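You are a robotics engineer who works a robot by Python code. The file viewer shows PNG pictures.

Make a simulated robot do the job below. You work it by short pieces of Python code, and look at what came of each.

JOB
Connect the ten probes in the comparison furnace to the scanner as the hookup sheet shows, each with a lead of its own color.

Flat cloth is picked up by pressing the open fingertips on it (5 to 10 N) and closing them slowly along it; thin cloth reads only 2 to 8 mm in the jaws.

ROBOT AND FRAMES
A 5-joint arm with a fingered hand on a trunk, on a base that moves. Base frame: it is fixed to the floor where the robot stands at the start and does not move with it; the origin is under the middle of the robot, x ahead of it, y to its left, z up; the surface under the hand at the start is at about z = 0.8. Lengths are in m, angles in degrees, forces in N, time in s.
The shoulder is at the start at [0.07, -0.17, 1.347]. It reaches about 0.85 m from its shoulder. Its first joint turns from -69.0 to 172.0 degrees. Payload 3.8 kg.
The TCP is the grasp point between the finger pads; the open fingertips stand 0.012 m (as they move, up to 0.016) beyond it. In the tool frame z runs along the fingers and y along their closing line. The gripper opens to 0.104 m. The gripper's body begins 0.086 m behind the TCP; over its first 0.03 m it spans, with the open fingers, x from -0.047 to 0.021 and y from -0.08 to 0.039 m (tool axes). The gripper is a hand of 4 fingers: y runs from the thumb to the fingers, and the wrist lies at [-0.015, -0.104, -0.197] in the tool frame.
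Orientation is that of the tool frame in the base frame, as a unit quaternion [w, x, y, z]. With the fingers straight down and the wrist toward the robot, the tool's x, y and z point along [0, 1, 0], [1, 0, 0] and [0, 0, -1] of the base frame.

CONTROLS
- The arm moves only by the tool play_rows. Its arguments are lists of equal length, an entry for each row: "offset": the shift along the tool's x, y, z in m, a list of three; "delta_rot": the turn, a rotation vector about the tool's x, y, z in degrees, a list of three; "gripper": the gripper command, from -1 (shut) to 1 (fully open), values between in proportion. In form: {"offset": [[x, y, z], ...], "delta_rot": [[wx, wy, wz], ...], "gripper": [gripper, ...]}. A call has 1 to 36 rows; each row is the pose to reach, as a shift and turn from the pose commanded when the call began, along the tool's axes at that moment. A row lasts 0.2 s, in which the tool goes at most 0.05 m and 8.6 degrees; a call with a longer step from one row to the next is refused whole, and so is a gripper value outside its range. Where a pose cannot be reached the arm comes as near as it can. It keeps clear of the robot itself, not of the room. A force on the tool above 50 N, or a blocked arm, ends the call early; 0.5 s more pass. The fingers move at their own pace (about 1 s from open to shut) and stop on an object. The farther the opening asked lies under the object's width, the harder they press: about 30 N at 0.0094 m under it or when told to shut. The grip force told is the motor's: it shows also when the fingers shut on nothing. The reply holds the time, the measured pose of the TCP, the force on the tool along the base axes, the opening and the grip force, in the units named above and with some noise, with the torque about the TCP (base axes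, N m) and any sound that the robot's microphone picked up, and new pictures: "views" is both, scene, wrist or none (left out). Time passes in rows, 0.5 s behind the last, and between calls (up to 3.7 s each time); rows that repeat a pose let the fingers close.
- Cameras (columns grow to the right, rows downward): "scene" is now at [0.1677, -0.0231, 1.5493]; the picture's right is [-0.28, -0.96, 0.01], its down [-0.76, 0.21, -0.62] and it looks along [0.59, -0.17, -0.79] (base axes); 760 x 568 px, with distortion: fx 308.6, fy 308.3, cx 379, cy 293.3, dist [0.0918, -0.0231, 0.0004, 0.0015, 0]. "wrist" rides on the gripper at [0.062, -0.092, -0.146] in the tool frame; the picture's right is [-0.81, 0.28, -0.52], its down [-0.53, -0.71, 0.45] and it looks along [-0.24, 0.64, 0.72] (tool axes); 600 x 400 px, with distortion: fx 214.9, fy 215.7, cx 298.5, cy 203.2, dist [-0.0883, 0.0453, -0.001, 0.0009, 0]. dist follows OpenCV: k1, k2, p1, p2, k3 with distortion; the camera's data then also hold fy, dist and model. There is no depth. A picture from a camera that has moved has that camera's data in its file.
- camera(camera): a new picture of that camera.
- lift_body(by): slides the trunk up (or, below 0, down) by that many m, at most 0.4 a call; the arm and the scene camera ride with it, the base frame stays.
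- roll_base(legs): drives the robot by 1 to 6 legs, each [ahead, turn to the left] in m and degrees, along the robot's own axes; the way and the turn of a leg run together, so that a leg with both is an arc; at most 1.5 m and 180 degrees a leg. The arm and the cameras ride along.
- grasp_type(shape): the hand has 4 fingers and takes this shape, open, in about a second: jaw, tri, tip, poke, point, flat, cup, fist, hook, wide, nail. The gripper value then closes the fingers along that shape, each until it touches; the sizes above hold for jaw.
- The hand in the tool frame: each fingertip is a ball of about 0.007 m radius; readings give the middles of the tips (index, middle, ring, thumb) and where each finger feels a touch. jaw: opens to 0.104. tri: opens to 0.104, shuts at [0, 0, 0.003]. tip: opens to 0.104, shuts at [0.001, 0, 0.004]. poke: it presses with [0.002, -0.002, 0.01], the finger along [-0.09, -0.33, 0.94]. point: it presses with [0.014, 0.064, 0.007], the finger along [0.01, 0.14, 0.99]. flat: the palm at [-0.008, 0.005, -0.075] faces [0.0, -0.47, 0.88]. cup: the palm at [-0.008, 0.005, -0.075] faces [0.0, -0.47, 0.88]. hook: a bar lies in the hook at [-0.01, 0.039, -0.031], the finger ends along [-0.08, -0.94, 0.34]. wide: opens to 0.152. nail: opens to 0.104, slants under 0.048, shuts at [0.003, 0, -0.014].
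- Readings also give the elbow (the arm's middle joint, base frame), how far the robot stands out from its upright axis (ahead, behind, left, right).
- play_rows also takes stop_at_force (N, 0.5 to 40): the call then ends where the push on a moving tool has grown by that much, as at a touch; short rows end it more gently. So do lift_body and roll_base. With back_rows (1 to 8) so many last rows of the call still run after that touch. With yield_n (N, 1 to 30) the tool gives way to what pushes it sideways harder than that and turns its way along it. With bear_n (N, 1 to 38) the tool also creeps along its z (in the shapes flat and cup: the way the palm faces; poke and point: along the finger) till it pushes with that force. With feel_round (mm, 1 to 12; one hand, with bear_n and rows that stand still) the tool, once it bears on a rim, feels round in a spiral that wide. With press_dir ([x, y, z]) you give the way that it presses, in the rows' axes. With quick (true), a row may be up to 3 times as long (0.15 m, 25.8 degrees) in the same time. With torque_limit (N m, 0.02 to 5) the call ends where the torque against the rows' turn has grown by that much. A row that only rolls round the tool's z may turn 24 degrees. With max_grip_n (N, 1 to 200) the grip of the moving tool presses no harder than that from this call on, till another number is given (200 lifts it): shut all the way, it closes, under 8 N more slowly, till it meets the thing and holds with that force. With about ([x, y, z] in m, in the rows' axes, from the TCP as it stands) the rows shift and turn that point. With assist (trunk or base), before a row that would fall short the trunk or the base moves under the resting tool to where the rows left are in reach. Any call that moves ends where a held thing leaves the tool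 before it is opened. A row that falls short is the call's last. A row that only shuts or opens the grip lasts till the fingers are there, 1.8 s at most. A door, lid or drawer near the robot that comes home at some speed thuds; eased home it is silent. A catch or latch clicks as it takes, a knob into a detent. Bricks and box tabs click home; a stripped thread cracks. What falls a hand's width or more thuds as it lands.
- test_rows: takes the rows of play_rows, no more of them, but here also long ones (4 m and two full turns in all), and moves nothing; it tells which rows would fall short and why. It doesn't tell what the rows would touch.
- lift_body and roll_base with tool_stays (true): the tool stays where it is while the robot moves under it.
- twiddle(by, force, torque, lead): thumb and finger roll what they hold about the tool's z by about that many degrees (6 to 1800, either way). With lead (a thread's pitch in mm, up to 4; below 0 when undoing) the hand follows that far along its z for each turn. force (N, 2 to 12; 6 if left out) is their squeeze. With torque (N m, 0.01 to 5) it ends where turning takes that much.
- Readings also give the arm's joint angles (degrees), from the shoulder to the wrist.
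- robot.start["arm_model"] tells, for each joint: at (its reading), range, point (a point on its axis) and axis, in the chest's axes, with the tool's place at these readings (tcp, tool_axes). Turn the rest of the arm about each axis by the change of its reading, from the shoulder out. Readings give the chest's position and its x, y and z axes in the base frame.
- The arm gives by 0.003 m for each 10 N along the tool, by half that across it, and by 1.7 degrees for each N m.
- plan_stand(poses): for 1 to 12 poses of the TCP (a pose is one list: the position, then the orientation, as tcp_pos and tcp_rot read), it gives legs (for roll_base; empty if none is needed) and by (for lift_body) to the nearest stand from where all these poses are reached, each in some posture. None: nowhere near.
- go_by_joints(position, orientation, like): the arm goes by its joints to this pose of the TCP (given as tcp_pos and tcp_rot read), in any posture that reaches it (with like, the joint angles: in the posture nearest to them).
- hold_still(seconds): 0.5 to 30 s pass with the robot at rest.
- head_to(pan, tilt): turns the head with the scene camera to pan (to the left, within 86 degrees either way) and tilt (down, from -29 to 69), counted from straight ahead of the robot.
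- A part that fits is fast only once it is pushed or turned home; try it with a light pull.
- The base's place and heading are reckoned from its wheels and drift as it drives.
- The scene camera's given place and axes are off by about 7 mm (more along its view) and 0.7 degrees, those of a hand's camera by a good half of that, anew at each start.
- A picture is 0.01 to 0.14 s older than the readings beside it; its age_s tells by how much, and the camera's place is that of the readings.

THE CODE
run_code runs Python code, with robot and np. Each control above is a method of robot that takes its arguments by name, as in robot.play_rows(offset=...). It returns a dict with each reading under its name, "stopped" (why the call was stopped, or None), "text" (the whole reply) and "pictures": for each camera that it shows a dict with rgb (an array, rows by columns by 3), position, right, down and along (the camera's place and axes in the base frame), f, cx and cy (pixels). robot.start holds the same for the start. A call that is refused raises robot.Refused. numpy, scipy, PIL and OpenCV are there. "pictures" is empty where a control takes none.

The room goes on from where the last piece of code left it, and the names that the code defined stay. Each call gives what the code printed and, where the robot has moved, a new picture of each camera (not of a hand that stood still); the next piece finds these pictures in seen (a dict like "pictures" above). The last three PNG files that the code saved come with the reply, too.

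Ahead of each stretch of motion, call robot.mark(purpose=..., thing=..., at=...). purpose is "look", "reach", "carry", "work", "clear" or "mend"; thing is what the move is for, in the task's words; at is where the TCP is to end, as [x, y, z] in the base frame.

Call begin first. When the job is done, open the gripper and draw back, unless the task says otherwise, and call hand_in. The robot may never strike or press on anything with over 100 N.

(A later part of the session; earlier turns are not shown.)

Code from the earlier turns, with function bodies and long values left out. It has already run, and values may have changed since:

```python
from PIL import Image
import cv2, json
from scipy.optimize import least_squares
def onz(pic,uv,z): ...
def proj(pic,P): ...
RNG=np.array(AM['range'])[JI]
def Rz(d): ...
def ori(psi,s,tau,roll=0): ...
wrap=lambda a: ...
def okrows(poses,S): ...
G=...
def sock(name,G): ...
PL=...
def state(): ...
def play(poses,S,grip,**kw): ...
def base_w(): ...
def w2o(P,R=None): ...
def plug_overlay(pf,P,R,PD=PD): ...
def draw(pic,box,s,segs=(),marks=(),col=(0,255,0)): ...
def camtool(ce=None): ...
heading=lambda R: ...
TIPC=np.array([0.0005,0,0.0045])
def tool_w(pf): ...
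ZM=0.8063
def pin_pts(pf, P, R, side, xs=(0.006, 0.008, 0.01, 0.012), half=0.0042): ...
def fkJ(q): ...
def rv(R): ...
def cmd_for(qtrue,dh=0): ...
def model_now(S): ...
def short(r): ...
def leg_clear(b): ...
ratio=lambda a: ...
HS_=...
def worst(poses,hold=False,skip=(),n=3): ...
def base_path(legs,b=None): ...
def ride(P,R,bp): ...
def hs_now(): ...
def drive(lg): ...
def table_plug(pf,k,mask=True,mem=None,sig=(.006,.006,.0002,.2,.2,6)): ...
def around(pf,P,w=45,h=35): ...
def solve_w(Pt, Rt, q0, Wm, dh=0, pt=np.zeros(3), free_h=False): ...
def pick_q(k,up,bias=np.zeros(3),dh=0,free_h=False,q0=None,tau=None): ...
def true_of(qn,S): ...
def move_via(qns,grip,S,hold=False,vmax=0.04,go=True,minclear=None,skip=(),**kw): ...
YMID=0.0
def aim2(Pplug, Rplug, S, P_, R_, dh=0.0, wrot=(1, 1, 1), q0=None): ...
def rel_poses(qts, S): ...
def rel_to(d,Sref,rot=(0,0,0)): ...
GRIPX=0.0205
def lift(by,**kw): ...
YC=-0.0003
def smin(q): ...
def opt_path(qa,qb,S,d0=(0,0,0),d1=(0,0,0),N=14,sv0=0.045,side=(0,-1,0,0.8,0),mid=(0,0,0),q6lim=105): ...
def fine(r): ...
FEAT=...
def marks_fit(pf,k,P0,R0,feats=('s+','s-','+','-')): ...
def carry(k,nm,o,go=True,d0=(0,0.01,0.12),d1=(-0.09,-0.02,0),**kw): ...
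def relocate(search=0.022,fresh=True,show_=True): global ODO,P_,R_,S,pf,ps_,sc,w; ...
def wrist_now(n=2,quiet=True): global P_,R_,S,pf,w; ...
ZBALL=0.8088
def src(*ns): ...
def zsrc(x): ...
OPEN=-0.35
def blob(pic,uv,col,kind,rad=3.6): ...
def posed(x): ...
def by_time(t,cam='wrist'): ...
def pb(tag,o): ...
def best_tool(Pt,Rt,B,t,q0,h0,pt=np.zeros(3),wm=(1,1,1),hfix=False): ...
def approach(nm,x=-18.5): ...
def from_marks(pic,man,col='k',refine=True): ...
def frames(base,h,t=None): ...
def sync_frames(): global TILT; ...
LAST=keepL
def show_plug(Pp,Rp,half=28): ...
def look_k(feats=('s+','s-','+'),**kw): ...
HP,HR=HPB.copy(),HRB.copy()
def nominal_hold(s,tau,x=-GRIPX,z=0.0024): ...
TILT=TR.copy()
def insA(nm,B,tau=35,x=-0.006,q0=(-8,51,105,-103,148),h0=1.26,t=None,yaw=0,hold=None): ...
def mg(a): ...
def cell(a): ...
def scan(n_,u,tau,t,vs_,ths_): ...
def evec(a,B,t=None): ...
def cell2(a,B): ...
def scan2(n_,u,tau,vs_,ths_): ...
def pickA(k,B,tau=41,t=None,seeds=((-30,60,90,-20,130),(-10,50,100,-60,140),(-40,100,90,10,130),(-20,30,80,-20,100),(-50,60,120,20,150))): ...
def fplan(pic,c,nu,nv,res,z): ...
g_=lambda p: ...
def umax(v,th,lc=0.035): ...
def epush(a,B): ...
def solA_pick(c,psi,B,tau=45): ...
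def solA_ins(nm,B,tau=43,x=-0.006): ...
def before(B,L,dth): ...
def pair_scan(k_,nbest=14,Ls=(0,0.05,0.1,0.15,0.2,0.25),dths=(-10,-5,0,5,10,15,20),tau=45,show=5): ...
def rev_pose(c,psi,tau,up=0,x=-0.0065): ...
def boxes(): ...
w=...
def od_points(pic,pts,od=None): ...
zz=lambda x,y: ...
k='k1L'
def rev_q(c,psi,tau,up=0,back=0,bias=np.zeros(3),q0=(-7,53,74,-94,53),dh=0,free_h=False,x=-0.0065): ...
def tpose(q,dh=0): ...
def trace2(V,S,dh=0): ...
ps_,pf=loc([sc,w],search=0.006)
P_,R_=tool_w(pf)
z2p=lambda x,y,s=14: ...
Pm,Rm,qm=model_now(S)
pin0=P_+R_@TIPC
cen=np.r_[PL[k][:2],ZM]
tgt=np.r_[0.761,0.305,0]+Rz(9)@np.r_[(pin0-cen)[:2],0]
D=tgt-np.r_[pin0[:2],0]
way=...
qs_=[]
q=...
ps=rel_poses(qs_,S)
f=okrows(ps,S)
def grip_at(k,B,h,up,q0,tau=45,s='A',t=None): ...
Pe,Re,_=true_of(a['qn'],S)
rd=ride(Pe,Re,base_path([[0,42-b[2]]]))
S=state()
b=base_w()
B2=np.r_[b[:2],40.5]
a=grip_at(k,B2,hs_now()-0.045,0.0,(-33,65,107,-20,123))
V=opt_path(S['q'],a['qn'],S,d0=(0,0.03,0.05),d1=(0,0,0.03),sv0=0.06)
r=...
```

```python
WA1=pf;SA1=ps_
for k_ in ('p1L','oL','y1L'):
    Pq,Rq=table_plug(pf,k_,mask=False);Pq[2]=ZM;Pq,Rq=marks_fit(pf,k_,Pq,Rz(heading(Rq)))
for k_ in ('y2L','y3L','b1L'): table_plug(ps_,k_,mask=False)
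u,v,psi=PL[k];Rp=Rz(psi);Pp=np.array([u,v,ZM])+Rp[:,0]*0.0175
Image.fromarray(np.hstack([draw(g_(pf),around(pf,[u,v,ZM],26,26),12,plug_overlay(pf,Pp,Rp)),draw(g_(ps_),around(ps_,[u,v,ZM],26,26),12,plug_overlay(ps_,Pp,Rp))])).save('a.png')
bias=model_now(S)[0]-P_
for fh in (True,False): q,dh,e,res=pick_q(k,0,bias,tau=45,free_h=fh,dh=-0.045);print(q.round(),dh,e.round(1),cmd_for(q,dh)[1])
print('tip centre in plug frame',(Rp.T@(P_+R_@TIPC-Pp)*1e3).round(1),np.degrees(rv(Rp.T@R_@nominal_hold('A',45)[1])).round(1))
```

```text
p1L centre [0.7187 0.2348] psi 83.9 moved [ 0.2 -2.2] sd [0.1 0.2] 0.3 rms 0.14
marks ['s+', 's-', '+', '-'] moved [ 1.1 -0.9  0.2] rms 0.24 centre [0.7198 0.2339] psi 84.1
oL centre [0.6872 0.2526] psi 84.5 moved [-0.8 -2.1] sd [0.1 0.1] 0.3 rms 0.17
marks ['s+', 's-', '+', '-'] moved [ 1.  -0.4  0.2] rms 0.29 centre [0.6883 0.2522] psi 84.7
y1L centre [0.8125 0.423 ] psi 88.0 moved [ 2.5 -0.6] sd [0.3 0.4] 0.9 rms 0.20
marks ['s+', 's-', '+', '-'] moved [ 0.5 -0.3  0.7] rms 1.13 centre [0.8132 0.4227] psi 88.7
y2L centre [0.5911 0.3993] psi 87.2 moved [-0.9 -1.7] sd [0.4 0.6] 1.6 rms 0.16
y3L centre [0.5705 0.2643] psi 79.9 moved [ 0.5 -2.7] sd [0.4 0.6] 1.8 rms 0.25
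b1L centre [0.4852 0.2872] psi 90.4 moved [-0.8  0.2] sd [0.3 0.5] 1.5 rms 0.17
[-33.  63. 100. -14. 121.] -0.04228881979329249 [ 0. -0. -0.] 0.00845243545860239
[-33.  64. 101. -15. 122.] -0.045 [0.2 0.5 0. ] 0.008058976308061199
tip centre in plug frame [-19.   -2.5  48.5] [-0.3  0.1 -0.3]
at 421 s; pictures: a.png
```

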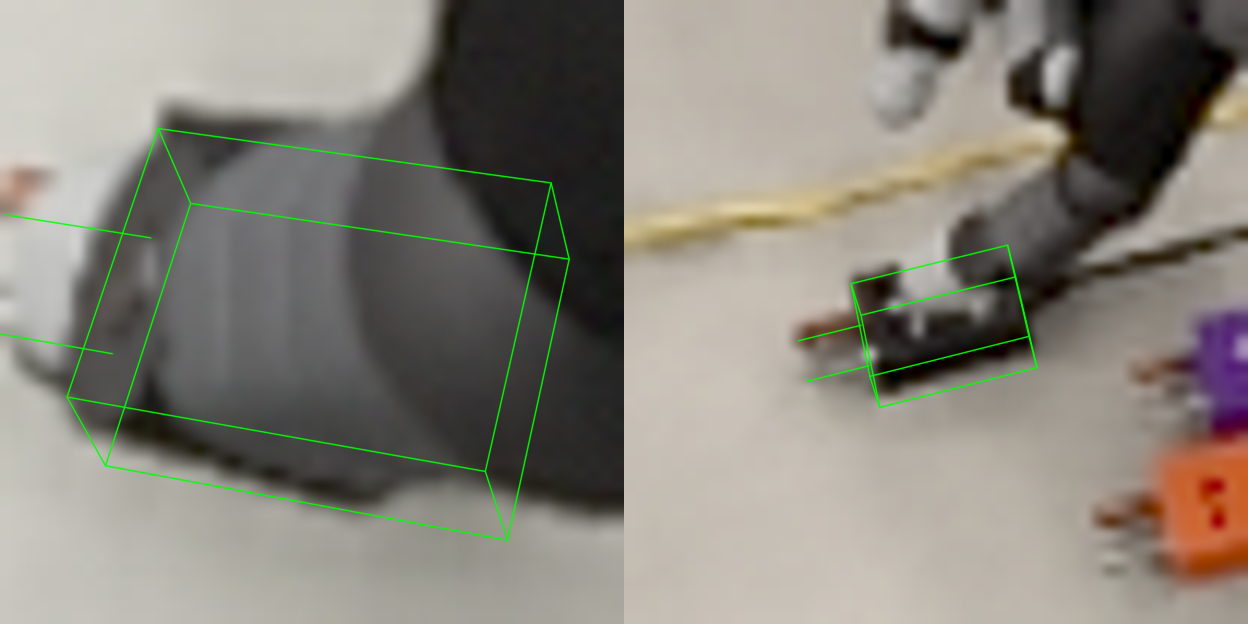

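```python
PL[k]=(0.759,0.300,85.)
r=lift(-0.038);short(r);wrist_now(3,False);print(P_,zsrc(w),r.get('touch'))
u,v,psi=PL[k];Rp=Rz(psi);Pp=np.array([u,v,ZM])+Rp[:,0]*0.0175
box=around(pf,[u,v,ZM],32,32);Image.fromarray(np.hstack([draw(pf,box,10,plug_overlay(pf,Pp,Rp),[(proj(pf,Pp+np.array(list(FEAT.values()))@Rp.T),(255,0,0))]),draw(pf,box,10,[])])).save('a.png');print(box)
print('tip centre in plug frame',(Rp.T@(P_+R_@TIPC-Pp)*1e3).round(1))
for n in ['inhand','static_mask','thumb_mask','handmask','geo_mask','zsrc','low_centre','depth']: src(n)
```

```text
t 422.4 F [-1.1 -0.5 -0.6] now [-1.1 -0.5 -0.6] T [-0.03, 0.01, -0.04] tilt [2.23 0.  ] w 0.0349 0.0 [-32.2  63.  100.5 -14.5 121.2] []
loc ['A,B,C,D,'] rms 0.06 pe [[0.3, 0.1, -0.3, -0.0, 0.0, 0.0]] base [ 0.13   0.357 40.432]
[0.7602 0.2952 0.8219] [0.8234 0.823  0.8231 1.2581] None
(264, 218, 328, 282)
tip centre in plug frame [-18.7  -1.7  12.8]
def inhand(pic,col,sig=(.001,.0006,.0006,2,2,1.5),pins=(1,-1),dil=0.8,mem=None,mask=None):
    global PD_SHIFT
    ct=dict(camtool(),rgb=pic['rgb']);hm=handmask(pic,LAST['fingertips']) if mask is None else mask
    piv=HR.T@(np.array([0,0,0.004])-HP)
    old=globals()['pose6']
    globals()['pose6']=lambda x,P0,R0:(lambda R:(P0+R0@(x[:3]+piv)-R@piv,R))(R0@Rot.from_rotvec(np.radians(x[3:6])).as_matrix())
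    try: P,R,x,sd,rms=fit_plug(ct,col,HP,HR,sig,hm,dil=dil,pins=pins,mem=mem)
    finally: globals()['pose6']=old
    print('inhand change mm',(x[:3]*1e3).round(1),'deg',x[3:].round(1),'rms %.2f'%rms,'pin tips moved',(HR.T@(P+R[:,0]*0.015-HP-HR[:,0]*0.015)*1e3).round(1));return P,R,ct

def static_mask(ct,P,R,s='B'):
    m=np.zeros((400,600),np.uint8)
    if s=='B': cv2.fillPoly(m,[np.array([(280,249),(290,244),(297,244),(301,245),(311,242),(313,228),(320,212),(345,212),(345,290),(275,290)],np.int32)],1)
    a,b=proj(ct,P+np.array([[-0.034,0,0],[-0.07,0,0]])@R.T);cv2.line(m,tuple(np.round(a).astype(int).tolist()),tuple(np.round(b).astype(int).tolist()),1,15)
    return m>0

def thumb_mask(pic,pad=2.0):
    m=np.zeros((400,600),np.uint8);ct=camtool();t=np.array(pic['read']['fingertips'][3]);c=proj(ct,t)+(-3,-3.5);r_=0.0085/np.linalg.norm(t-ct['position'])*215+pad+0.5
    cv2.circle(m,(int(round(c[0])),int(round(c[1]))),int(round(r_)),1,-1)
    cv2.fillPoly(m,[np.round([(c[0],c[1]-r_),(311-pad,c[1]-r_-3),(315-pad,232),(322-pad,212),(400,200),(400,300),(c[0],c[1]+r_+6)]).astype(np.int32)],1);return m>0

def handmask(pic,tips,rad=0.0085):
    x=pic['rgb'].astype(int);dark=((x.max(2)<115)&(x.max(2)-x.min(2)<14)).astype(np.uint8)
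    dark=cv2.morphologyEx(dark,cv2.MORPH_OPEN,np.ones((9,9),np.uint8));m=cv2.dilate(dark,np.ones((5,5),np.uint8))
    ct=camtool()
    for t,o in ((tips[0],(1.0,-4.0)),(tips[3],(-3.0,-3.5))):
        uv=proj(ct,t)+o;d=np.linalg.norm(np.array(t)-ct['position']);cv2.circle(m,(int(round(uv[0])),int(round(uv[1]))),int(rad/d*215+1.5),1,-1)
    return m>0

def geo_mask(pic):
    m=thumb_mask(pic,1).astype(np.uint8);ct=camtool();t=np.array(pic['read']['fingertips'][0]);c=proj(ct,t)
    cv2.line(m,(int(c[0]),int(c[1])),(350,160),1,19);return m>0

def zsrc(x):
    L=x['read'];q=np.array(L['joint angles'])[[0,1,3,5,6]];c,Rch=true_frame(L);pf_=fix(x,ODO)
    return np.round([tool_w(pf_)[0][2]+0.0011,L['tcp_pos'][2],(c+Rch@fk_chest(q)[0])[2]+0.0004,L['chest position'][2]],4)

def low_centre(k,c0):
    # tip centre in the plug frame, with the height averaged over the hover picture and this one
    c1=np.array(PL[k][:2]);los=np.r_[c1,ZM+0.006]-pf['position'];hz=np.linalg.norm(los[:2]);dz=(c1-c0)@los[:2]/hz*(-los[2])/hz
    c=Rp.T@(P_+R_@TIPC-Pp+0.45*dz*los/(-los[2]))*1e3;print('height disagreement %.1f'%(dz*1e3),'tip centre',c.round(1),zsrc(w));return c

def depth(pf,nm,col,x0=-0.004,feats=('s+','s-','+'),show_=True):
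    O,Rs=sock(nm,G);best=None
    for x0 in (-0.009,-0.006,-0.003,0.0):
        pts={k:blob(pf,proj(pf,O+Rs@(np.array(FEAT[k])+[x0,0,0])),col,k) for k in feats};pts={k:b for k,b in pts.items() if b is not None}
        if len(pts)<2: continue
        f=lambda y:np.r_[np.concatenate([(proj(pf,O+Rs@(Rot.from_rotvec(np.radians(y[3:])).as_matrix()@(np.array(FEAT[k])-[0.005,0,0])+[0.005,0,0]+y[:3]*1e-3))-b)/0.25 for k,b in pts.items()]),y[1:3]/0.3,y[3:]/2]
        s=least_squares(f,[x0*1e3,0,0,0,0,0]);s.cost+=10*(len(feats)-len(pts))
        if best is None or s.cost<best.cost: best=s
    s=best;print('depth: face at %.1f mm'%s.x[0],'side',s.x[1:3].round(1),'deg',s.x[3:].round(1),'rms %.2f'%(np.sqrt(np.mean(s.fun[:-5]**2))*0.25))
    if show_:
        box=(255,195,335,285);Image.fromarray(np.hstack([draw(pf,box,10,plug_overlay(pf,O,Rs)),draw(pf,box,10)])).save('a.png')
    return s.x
at 422 s; pictures: scene, wrist, a.png
```

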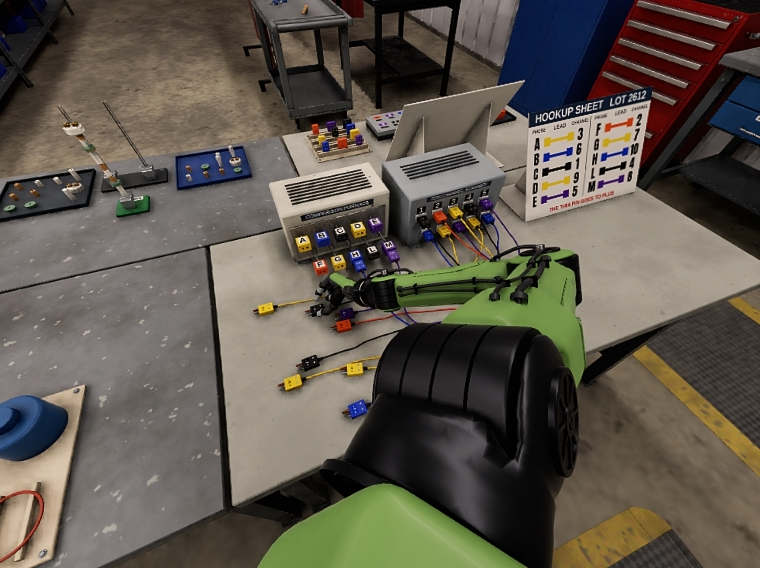

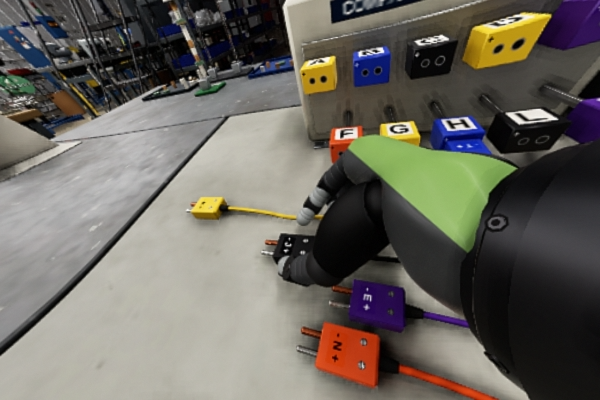

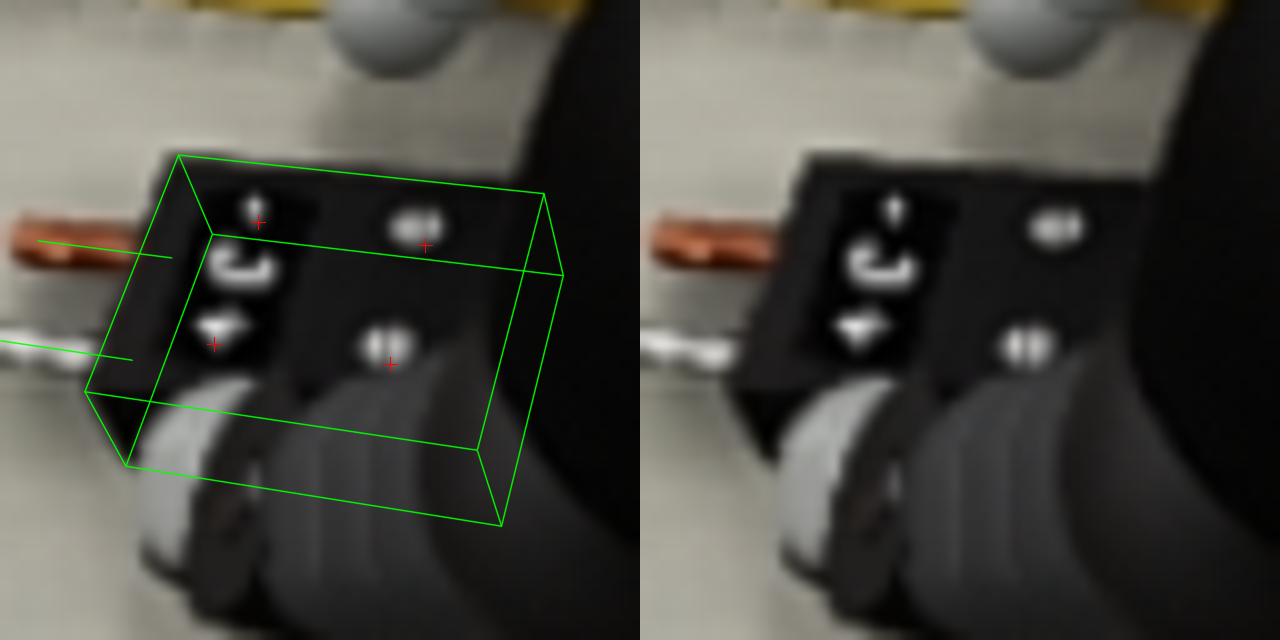

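```python
def ptsA(pic,P,R,col,feats=('s+','s-','+','-')):
    out={}
    for a_ in feats:
        b_=blob(pic,proj(pic,P+R@np.array(FEAT[a_])),col,a_)
        if b_ is not None: out[a_]=b_
    return out
def tableA(pic,k,feats=('s+','s-','+','-'),show=True):
    global Pp,Rp
    u,v,psi=PL[k];pose=lambda x:(np.array([u+x[0]*1e-3,v+x[1]*1e-3,ZM])+Rz(psi+x[2])[:,0]*0.0175,Rz(psi+x[2]));x=np.zeros(3)
    for it in range(3):
        pts=ptsA(pic,*pose(x),k[0],feats)
        s_=least_squares(lambda x:np.r_[np.concatenate([(proj(pic,pose(x)[0]+pose(x)[1]@np.array(FEAT[a_]))-b_)/0.3 for a_,b_ in pts.items()]),x/[5,5,5]],x,loss='soft_l1');x=s_.x
    Pp,Rp=pose(x);PL[k]=(u+x[0]*1e-3,v+x[1]*1e-3,psi+x[2]);print(k,np.round(PL[k],4),'moved',x.round(1),'res',dict(zip(pts,(s_.fun[:-3]*0.3).reshape(-1,2).round(1).tolist())))
    print('tip centre in plug frame',(Rp.T@(P_+R_@TIPC-Pp)*1e3).round(1),'hand turn',np.degrees(rv(Rp.T@R_@nominal_hold('A',45)[1])).round(1),zsrc(w))
    if show:
        box=around(pic,Pp-Rp[:,0]*0.012,34,30);Image.fromarray(np.hstack([draw(pic,box,10,plug_overlay(pic,Pp,Rp),[(proj(pic,Pp+np.array(list(FEAT.values()))@Rp.T),(255,0,0)),(np.array(list(pts.values())),(0,255,255))]),draw(pic,box,10,[])])).save('a.png')
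tableA(pf,k)
c=Rp.T@(P_+R_@TIPC-Pp)*1e3;S=state();Pm,Rm,qm=model_now(S)
for dz in (-0.0105,):
    d=Rp@np.array([(-20.5-c[0])*1e-3,-c[1]*1e-3,0]);q,_,e,_=solve_w(Pm+Rm@TIPC+d+[0,0,dz],Rz(heading(Rp)-heading(R_@nominal_hold('A',45)[1]))@Rm,qm,np.eye(3),0,TIPC);print('arm-only descent turn left',(Rp.T@e).round(1))
```

```text
k1L [ 0.7607  0.3006 86.0387] moved [1.7 0.6 1. ] res {'s+': [0.1, -0.1], 's-': [0.4, 0.0], '+': [-0.6, 0.2], '-': [-0.0, -0.1]}
tip centre in plug frame [-19.4  -0.   12.8] hand turn [-0.3  0.  -1.4] [0.8234 0.823  0.8231 1.2581]
arm-only descent turn left [-1.3 -0.6 -0.7]
at 422 s; pictures: scene, wrist, a.png
```

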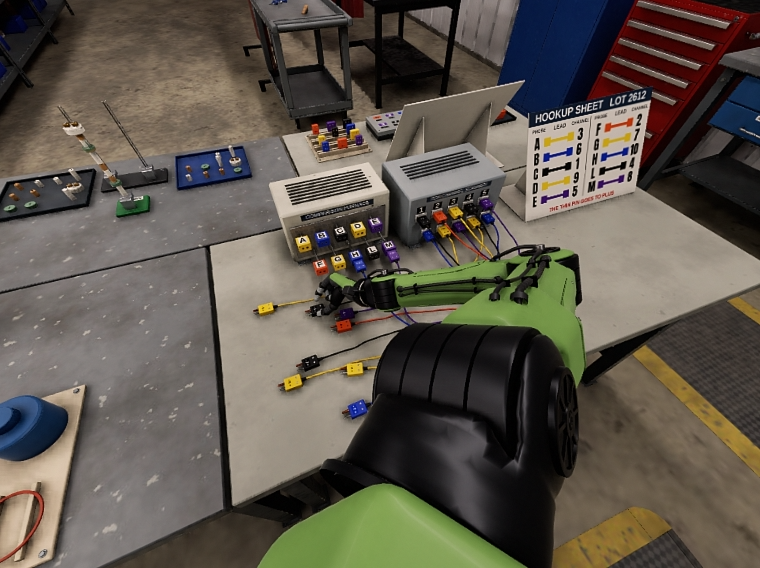

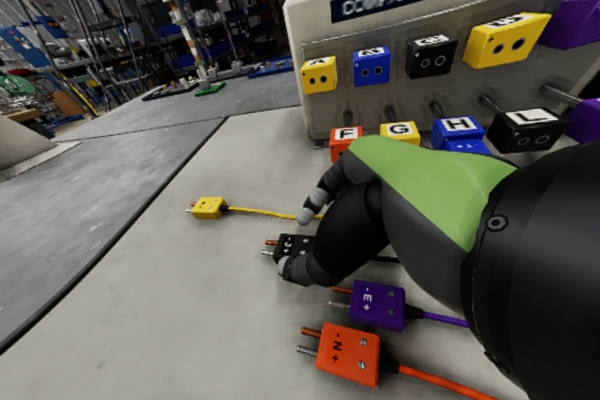

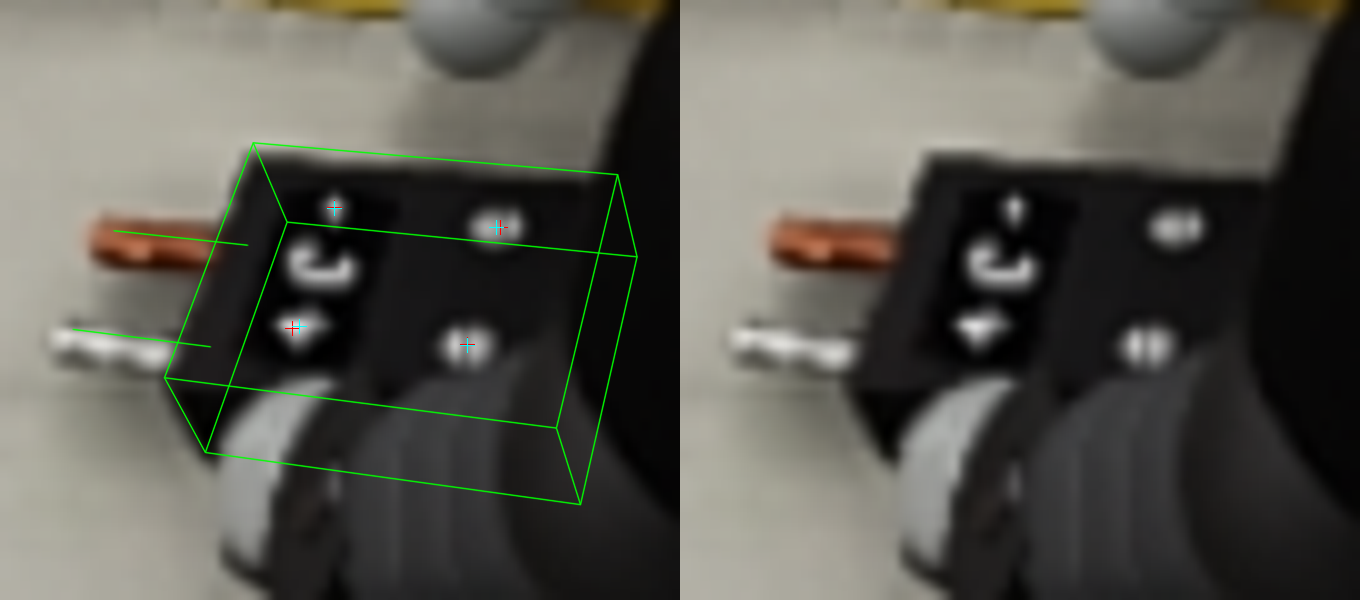

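```python
def downA(k,dz,xp=-20.5,turn=True):
    global S
    c=Rp.T@(P_+R_@TIPC-Pp)*1e3;S=state();d=Rp@np.array([(xp-c[0])*1e-3,-c[1]*1e-3,0]);yaw=float(wrap(heading(Rp)-heading(R_@nominal_hold('A',45)[1])))*turn
    ps=[rel_to(d+[0,0,dz*t],S,rot=(0,0,yaw)) for t in ((0.6,1) if dz<-0.006 else (1,))];f=okrows(ps,S)
    if f: print(f);return None
    r=play(ps,S,OPEN);short(r);print('touch',r.get('touch'));wrist_now(3,True);tableA(pf,k);return r
r=downA(k,-0.0108)
```

```text
t 423.0 F [ 0.3  0.2 -0.2] now [ 0.3  0.2 -0.2] T [0.0, 0.0, -0.02] tilt [2.24 0.  ] w 0.0349 0.1 [-31.4  60.8  98.6 -12.2 118.3] []
touch None
k1L [ 0.7607  0.3005 86.5639] moved [-0.  -0.1  0.5] res {'s+': [0.1, -0.0], 's-': [0.2, -0.0], '+': [-0.9, -0.1], '-': [-0.0, 0.1]}
tip centre in plug frame [-20.7   0.9   2.9] hand turn [-1.2 -0.4 -1.1] [0.8135 0.814  0.8124 1.2558]
at 423 s; pictures: scene, wrist, a.png
```

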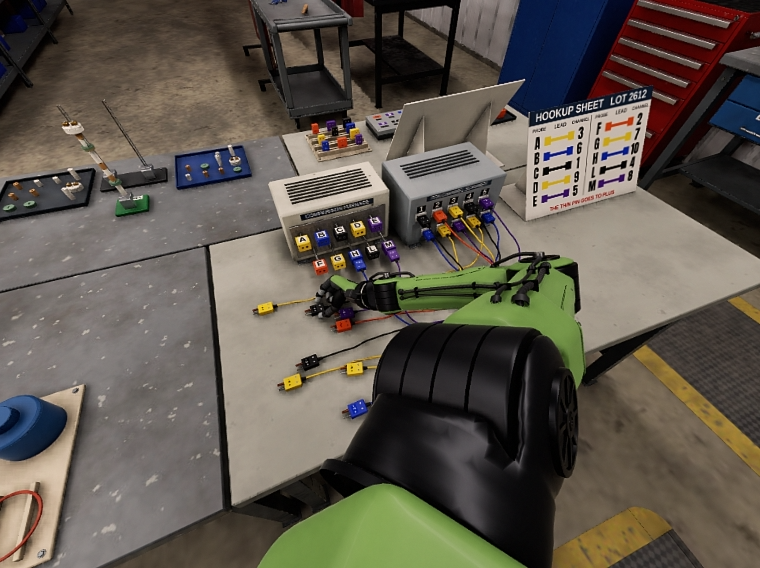

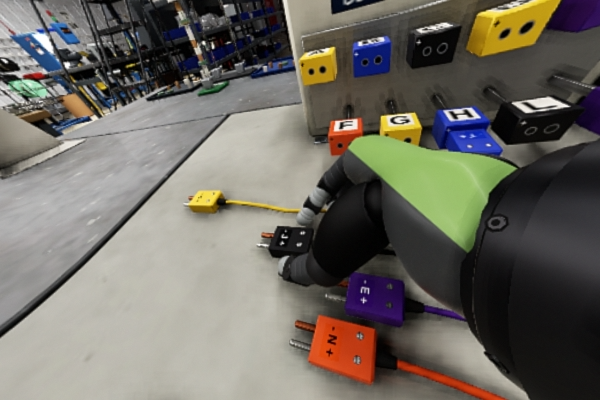

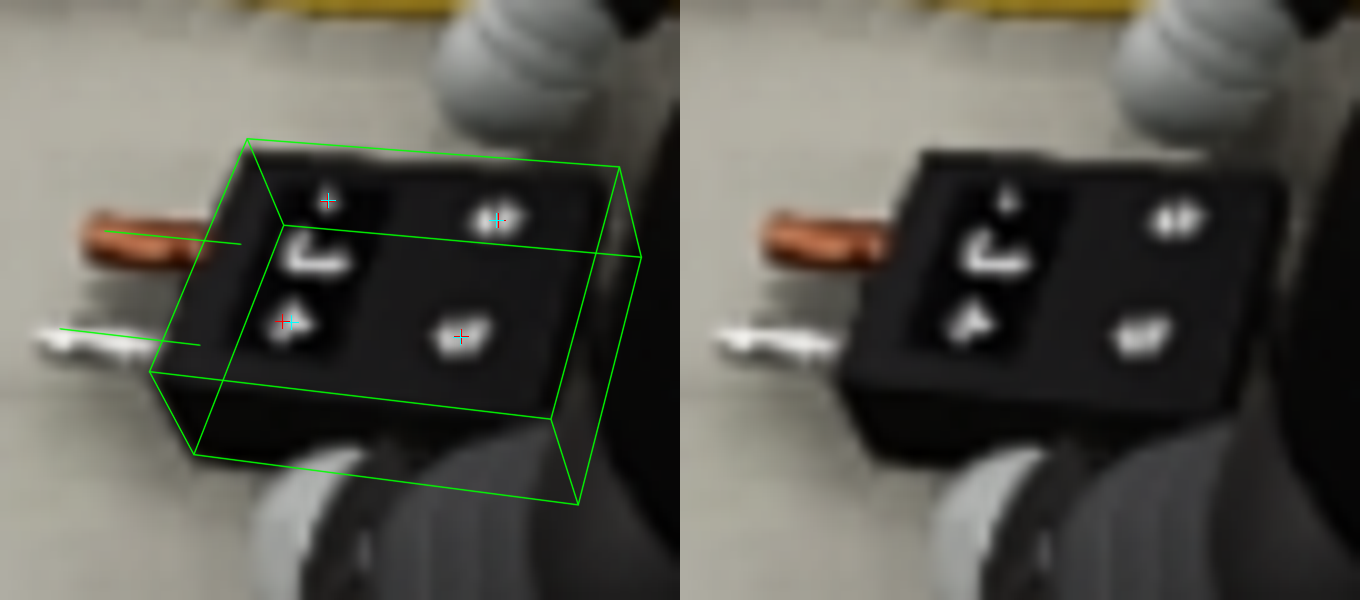

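```python
WA2=pf;S=state();p1_=rel_to(np.array([0,0,-0.0012]),S,rot=(0,0,0.8));ps=[p1_,p1_];f=okrows(ps,S);print(f)
if not f:
    r=play(ps,S,[OPEN,-1]);short(r);print(r.get('touch'),r['fingertips']);wrist_now(3,True);tableA(pf,k)
```

```text
None
t 424.3 F [ 0.6 -0.4  0.1] now [ 0.6 -0.4  0.1] T [-0.02, -0.02, -0.04] tilt [2.24 0.01] w 0.0205 13.8 [-31.   60.2  97.8 -11.  117.3] []
[[0.0, 0.0125, 0.0035], None, None, [0.0028, -0.014, 0.0033]] [[0.0006, 0.0154, 0.0045], [-0.0074, -0.004, -0.0498], [-0.0251, -0.0068, -0.058], [0.0022, -0.0187, 0.003]]
k1L [ 0.7608  0.3012 87.3869] moved [0.1 0.6 0.8] res {'s+': [0.1, -0.2], 's-': [0.1, 0.0], '+': [-1.0, 0.3], '-': [0.2, -0.1]}
tip centre in plug frame [-20.9   0.2   1.1] hand turn [-1.7 -0.6 -1.6] [0.8124 0.8107 0.811  1.2558]
at 424 s; pictures: scene, wrist, a.png
```

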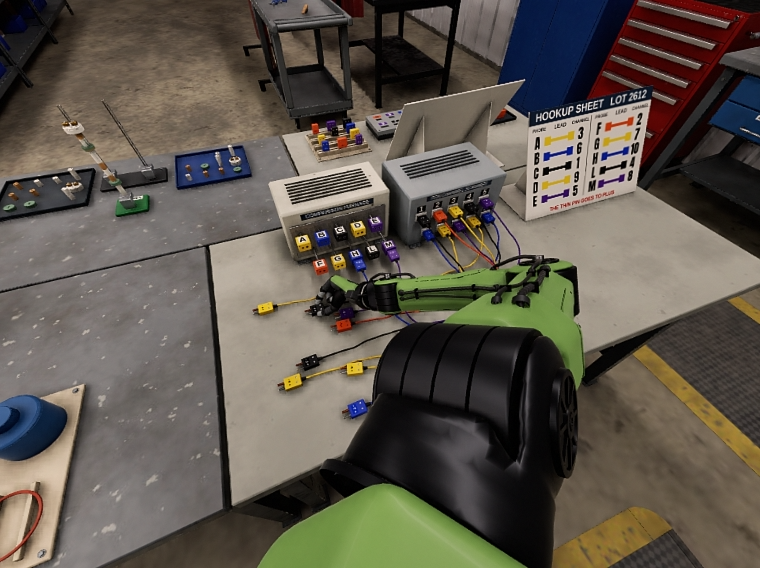

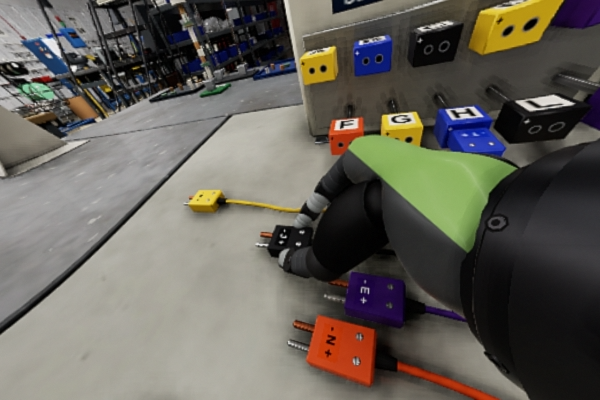

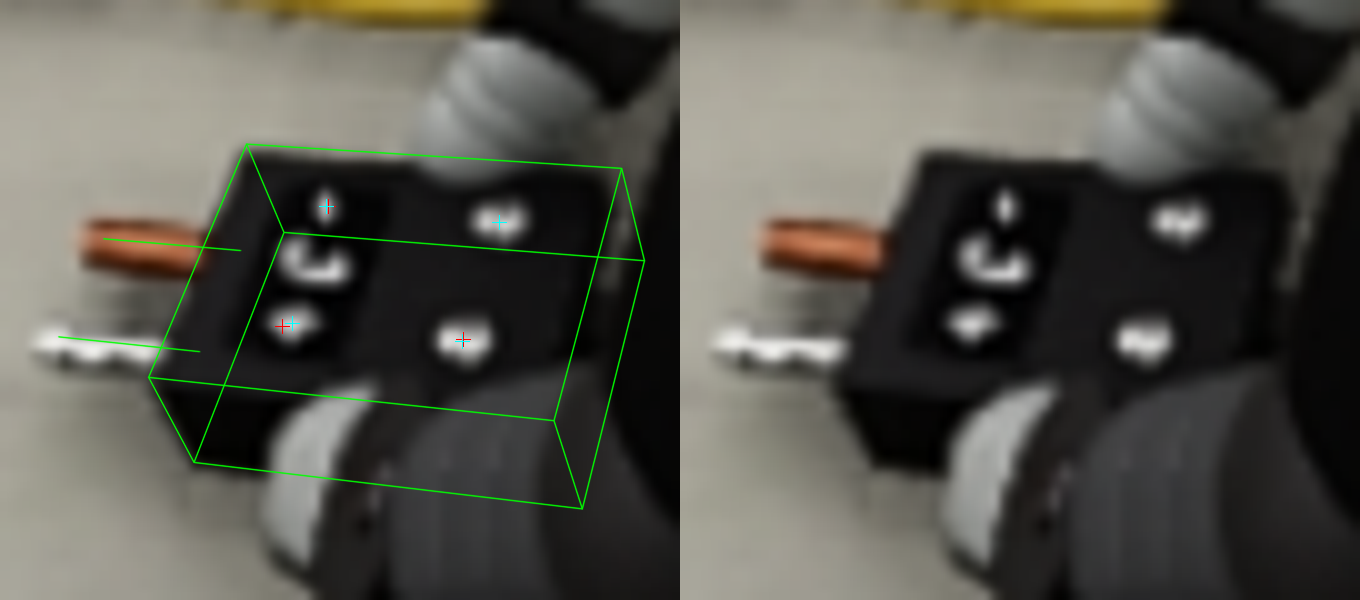

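```python
PINL=0.0143
def pin_obs(pic,P,R,xs=(0.006,0.0085,0.011),tip=True):
    out=[];img=pic['rgb'].astype(np.float32)
    for side in (1,-1):
        ob=pin_pts(pic,P,R,side,xs=xs,half=0.0036 if side>0 else 0.0044);out+=[(L,c,n_,'n',side) for L,c,n_ in ob]
        if tip:
            a_,b_2=proj(pic,P+np.array([[0,side*G['hs']/2,0],[0.014,side*G['hs']/2,0]])@R.T);t=(b_2-a_)/np.linalg.norm(b_2-a_);n_=ob[-1][2];c=ob[-1][1];ss=np.linspace(-1,8,46)
            prof=np.mean([cv2.remap(img,*(c+ss[:,None]*t+o*n_).astype(np.float32).T[:,None,:],cv2.INTER_LINEAR)[0] for o in (-0.6,0,0.6)],0)
            wv=np.linalg.norm(prof-prof[-5:].mean(0),axis=1);wv=np.clip(wv/np.median(wv[:8]),0,1);i=np.argmax(wv<0.5);s_=np.interp(0.5,[wv[i],wv[i-1]],[ss[i],ss[i-1]])
            out.append((np.array([PINL,side*G['hs']/2,0]),c+s_*t,t,'t',side))
    return out
def pin_res(pic,P,R,ob): return np.array([(proj(pic,P+R@L)-c)@n_ for L,c,n_,_,_ in ob])
def overlayA(pic,P,R,pts=None,ob=None,feat=None,s=10,size=(36,30),extra=[]):
    feat=FEAT if feat is None else feat;box=around(pic,P-R[:,0]*0.008,*size);mk=[(proj(pic,P+np.array(list(feat.values()))@R.T),(255,0,0))]
    if pts: mk.append((np.array(list(pts.values())),(0,255,255)))
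    if ob: mk.append((np.array([o[1] for o in ob]),(255,0,255)))
    return np.hstack([draw(pic,box,s,plug_overlay(pic,P,R),mk+extra),draw(pic,box,s,[])])
def calibA(k,ztool=None):
    # the plug still lies on the table: fix its pose by the pins, and keep its marks as they look
    global HP,HR,FA,TIP0,HP_0,HR_0
    pts=ptsA(pf,Pp,Rp,k[0]);pose=lambda x:(Pp+Rp@np.r_[x[:2]*1e-3,0],Rz(x[2])@Rp);x=np.array([1.0,0.5,0])
    for it in range(3):
        ob=pin_obs(pf,*pose(x))
        s_=least_squares(lambda x:np.r_[pin_res(pf,*pose(x),ob)/0.3,np.concatenate([(proj(pf,pose(x)[0]+pose(x)[1]@(np.array(FEAT[a_])+MOFF))-b_)/0.6 for a_,b_ in pts.items()])],x,loss='soft_l1');x=s_.x
    P,R=pose(x);print('shift from marks',x.round(1),'pin res',pin_res(pf,P,R,ob).round(1))
    FA={a_:R.T@(onz(pf,b_,ZM+FEAT[a_][2])-P) for a_,b_ in pts.items()};print({a_:(v_*1e3).round(1).tolist() for a_,v_ in FA.items()})
    HP=R_.T@(P-P_);HR=R_.T@R;HP_0,HR_0=HP.copy(),HR.copy();TIP0=np.array(LAST['fingertips'])[[0,3]];l=(TIP0-HP)@HR*1e3
    print('tips in plug',l.round(1).tolist(),'tau %.1f'%np.degrees(np.arctan2(HR[2,0],-HR[2,2]*-1 if False else HR[0,0])),'pin tip',((HP+HR[:,0]*PINL)*1e3).round(1))
    Image.fromarray(overlayA(pf,P,R,pts,ob,FA)).save('a.png')
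MOFF=np.array([-0.0013,-0.0006,0]);calibA(k);print(YMID,YC,G)
```

```text
shift from marks [1.4 0.9 0.7] pin res [-0.1  0.1  0.8 -4.7 -0.  -0.1 -0.2  0.1]
{'s+': [-27.1, 5.6, 6.3], 's-': [-27.2, -6.6, 6.3], '+': [-12.1, 5.3, 6.3], '-': [-11.3, -7.1, 6.3]}
tips in plug [[-22.8, -15.8, 1.7], [-21.4, 18.3, 2.8]] tau 45.6 pin tip [25.2 -2.  31.4]
0.0 -0.0003 {'sx': 0.884, 'sy': -0.147, 'syaw': 0.0, 'szu': np.float64(0.9056505665448454), 'szl': np.float64(0.845800062847589), 'pitch': 0.05, 'soff': np.float64(-0.02484853590624697), 'sdl': 0.0, 'fx': np.float64(0.8880163181514391), 'fy': np.float64(0.18297037200879188), 'fyaw': np.float64(-0.0339191323176992), 'fzu': np.float64(0.9056349652691325), 'fzl': np.float64(0.8457019839580796), 'foff': np.float64(-0.024914169858900343), 'fdl': np.float64(-0.039881974883288915), 'hs': 0.0111}
at 424 s; pictures: a.png
```

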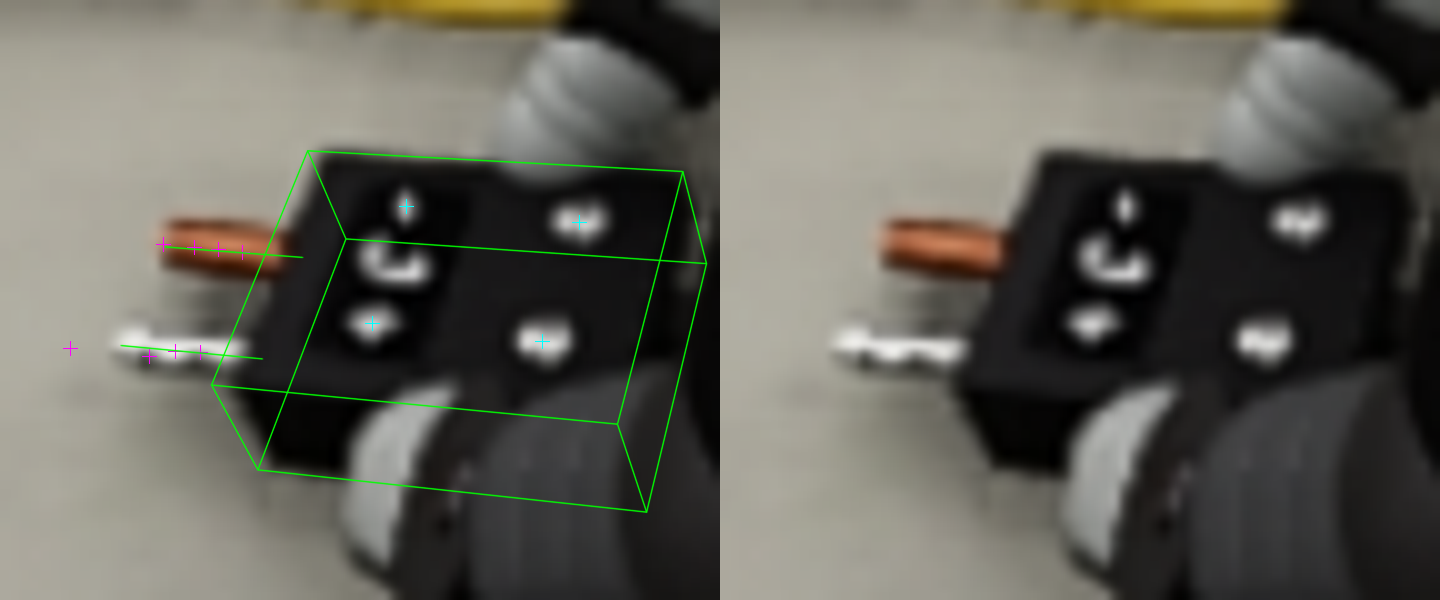

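```python
nm='L';col='k';S=state();O,Rs=sock(nm,G)
qi,dh,e=aim2(O+Rs[:,0]*-0.006,Rs,S,P_,R_,None,q0=np.array([-15,57,106,-98,159.]));print(qi.round(),dh,e,'e %.0f'%(cmd_for(qi,dh)[1]*1e3))
for x in (-0.03,-0.018,-0.006,0.0,0.008):
    q,_,e=aim2(O+Rs[:,0]*x,Rs,S,P_,R_,dh,q0=qi);Pq,Rq=tpose(q,dh);print(x,q.round(),e.round(1),'e %.0f'%(cmd_for(q,dh)[1]*1e3),worst([(Pq-(model_now(S)[0]-P_),Rq)],True,skip=('probeL',),n=4))
q2,_,e2=aim2(O+Rs[:,0]*-0.03+[0,0,0.004],Rs,S,P_,R_,0.,q0=qi);print('pre at this height',q2.round(),e2.round(1))
o=dict(qn=cmd_for(q2)[0],dh=0,lg=[]);carry(k,nm,o,go=False,d0=(0,0.0,0.13),d1=(-0.06,0.0,0.10),sv0=0.06)
```

```text
[-18.  61. 107. -98. 164.] -0.0409666273369188 [-0.  0. -0.] e 11
-0.03 [ -23.   62.  112. -101.  168.] [-0.4 -0.4 -0.2] e 11 [('plugH', 7, 3, 0), ('plugM', 7, 0, 0), ('probeH', 31, 15, 0), ('probeM', 31, 16, 0)]
-0.018 [-20.  62. 109. -99. 166.] [-0.2 -0.2 -0.1] e 11 [('plugH', 2, 4, 0), ('plugM', 5, 0, 0), ('probeH', 26, 15, 0), ('probeM', 26, 16, 0)]
-0.006 [-18.  61. 107. -98. 164.] [-0.  0. -0.] e 11 [('plugH', -2, 4, 0), ('plugM', 2, 1, 0), ('rodL', 20, 16, 0), ('probeH', 22, 3, 0)]
0.0 [-17.  61. 106. -97. 163.] [0.1 0.1 0.1] e 10 [('plugH', -2, 4, 0), ('plugM', 2, 1, 0), ('rodL', 15, 16, 0), ('probeH', 17, 3, 0)]
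0.008 [-15.  60. 104. -96. 161.] [0.3 0.3 0.2] e 10 [('plugH', -1, 4, 0), ('plugM', 2, 1, 0), ('rodL', 7, 16, 0), ('probeH', 10, 3, 0)]
pre at this height [-22.  59. 107. -95. 166.] [2.4 2.2 0.8]
min sv 0.053
[-32.  62.  93.  -6. 121.] [0.761 0.319 0.809] psi 87 pitch -2 roll 0 e 7 ratio 0.22
[-33.  65.  97. -14. 123.] [0.764 0.319 0.817] psi 85 pitch -5 roll 0 e 5 ratio 0.22
[-34.  67. 101. -22. 125.] [0.766 0.319 0.825] psi 82 pitch -7 roll 0 e 3 ratio 0.23
[-34.  68. 105. -30. 127.] [0.769 0.316 0.833] psi 78 pitch -9 roll -0 e 1 ratio 0.25
[-34.  69. 108. -37. 130.] [0.771 0.311 0.84 ] psi 74 pitch -11 roll -1 e 1 ratio 0.30
[-34.  70. 111. -45. 132.] [0.774 0.306 0.848] psi 69 pitch -12 roll -2 e 2 ratio 0.37
[-33.  70. 114. -53. 134.] [0.778 0.297 0.856] psi 63 pitch -13 roll -2 e 4 ratio 0.48
[-33.  69. 116. -60. 136.] [0.781 0.283 0.868] psi 57 pitch -14 roll -3 e 8 ratio 0.60
[-32.  69. 118. -68. 139.] [0.783 0.263 0.879] psi 51 pitch -14 roll -5 e 12 ratio 0.58
[-32.  69. 119. -76. 142.] [0.782 0.242 0.89 ] psi 44 pitch -14 roll -6 e 14 ratio 0.46
[-31.  69. 120. -83. 145.] [0.782 0.217 0.899] psi 36 pitch -14 roll -8 e 16 ratio 0.38
[-30.  69. 120. -90. 148.] [0.782 0.193 0.906] psi 29 pitch -13 roll -10 e 16 ratio 0.34
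[-29.  68. 119. -94. 151.] [0.783 0.168 0.909] psi 22 pitch -11 roll -10 e 16 ratio 0.33
[-28.  66. 116. -97. 155.] [0.786 0.143 0.904] psi 15 pitch -9 roll -10 e 15 ratio 0.33
[-26.  63. 111. -96. 158.] [0.793 0.122 0.891] psi 9 pitch -7 roll -8 e 13 ratio 0.34
[-23.  60. 106. -93. 161.] [0.804 0.11  0.871] psi 4 pitch -4 roll -3 e 12 ratio 0.37
[-21.  58. 101. -89. 163.] [0.813 0.107 0.856] psi 2 pitch -3 roll 0 e 12 ratio 0.39
[-20.  56.  99. -88. 164.] [0.817 0.107 0.849] psi 1 pitch -2 roll 2 e 12 ratio 0.40
path rows 18 offset [7, 5, 3, 1, 1, 2, 4, 8, 12, 14, 16, 16, 16, 15, 13, 12, 12, 12] min ratio 0.22 centres [2.8, 2.0, 2.4, -0.4, -0.4, -1.2] clear [('table', 2, 16, 0), ('plugM', 5, 0, 17), ('plugH', 9, 3, 17)] 
NOT RUN
at 424 s; pictures: scene, wrist
```

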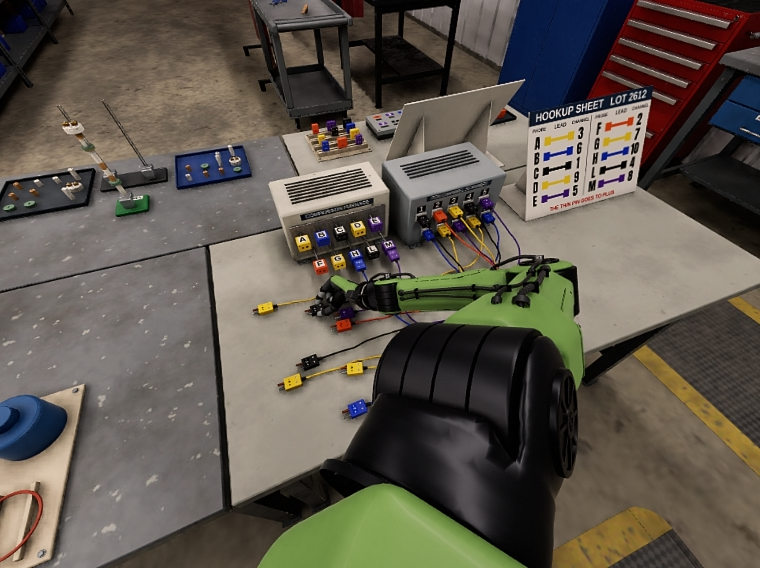

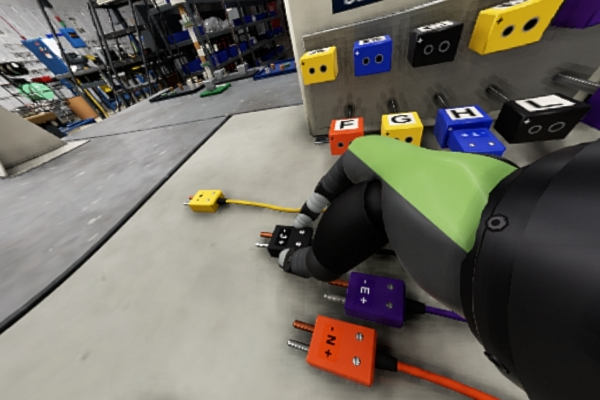

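```python
from PIL import ImageDraw
def spheres_img(pic,H_,box=(255,150,400,310),s=6):
    ct=camtool();im=Image.fromarray(g_(g_(pic))['rgb'][box[1]:box[3],box[0]:box[2]]).resize(((box[2]-box[0])*s,(box[3]-box[1])*s),Image.LANCZOS);d=ImageDraw.Draw(im)
    for i,x in enumerate(H_):
        c=(proj(ct,x[:3])-box[:2]+0.5)*s;r_=x[3]/np.linalg.norm(x[:3]-ct['position'])*215*s;d.ellipse([c[0]-r_,c[1]-r_,c[0]+r_,c[1]+r_],outline=(0,255,0));d.text(tuple(c),str(i),fill=(255,255,0))
    return np.array(im)
Image.fromarray(np.hstack([spheres_img(WA2,HS_[:7]),spheres_img(w,HS_[:7])])).save('a.png')
s_=by_time(394.7);Pq,Rq=tool_w(posed(s_));print(worst([(Pq,Rq)],skip=('plug1',)),s_['read'].get('touch'))
s_=by_time(368.7);Pq,Rq=tool_w(posed(s_));print(worst([(Pq,Rq)],skip=('plug5',)),s_['read'].get('touch'))
```

```text
[('plug2', 3, 4, 0), ('scanner', 7, 8, 0), ('plug3', 37, 4, 0)] [[0.0007, 0.013, 0.0038], None, None, [0.0022, -0.0121, 0.0019]]
[('plug4', 0, 1, 0), ('scanner', 6, 8, 0), ('plug3', 42, 1, 0)] [[0.0007, 0.016, 0.0043], None, None, [0.0035, -0.0103, 0.0017]]
at 424 s; pictures: a.png
```

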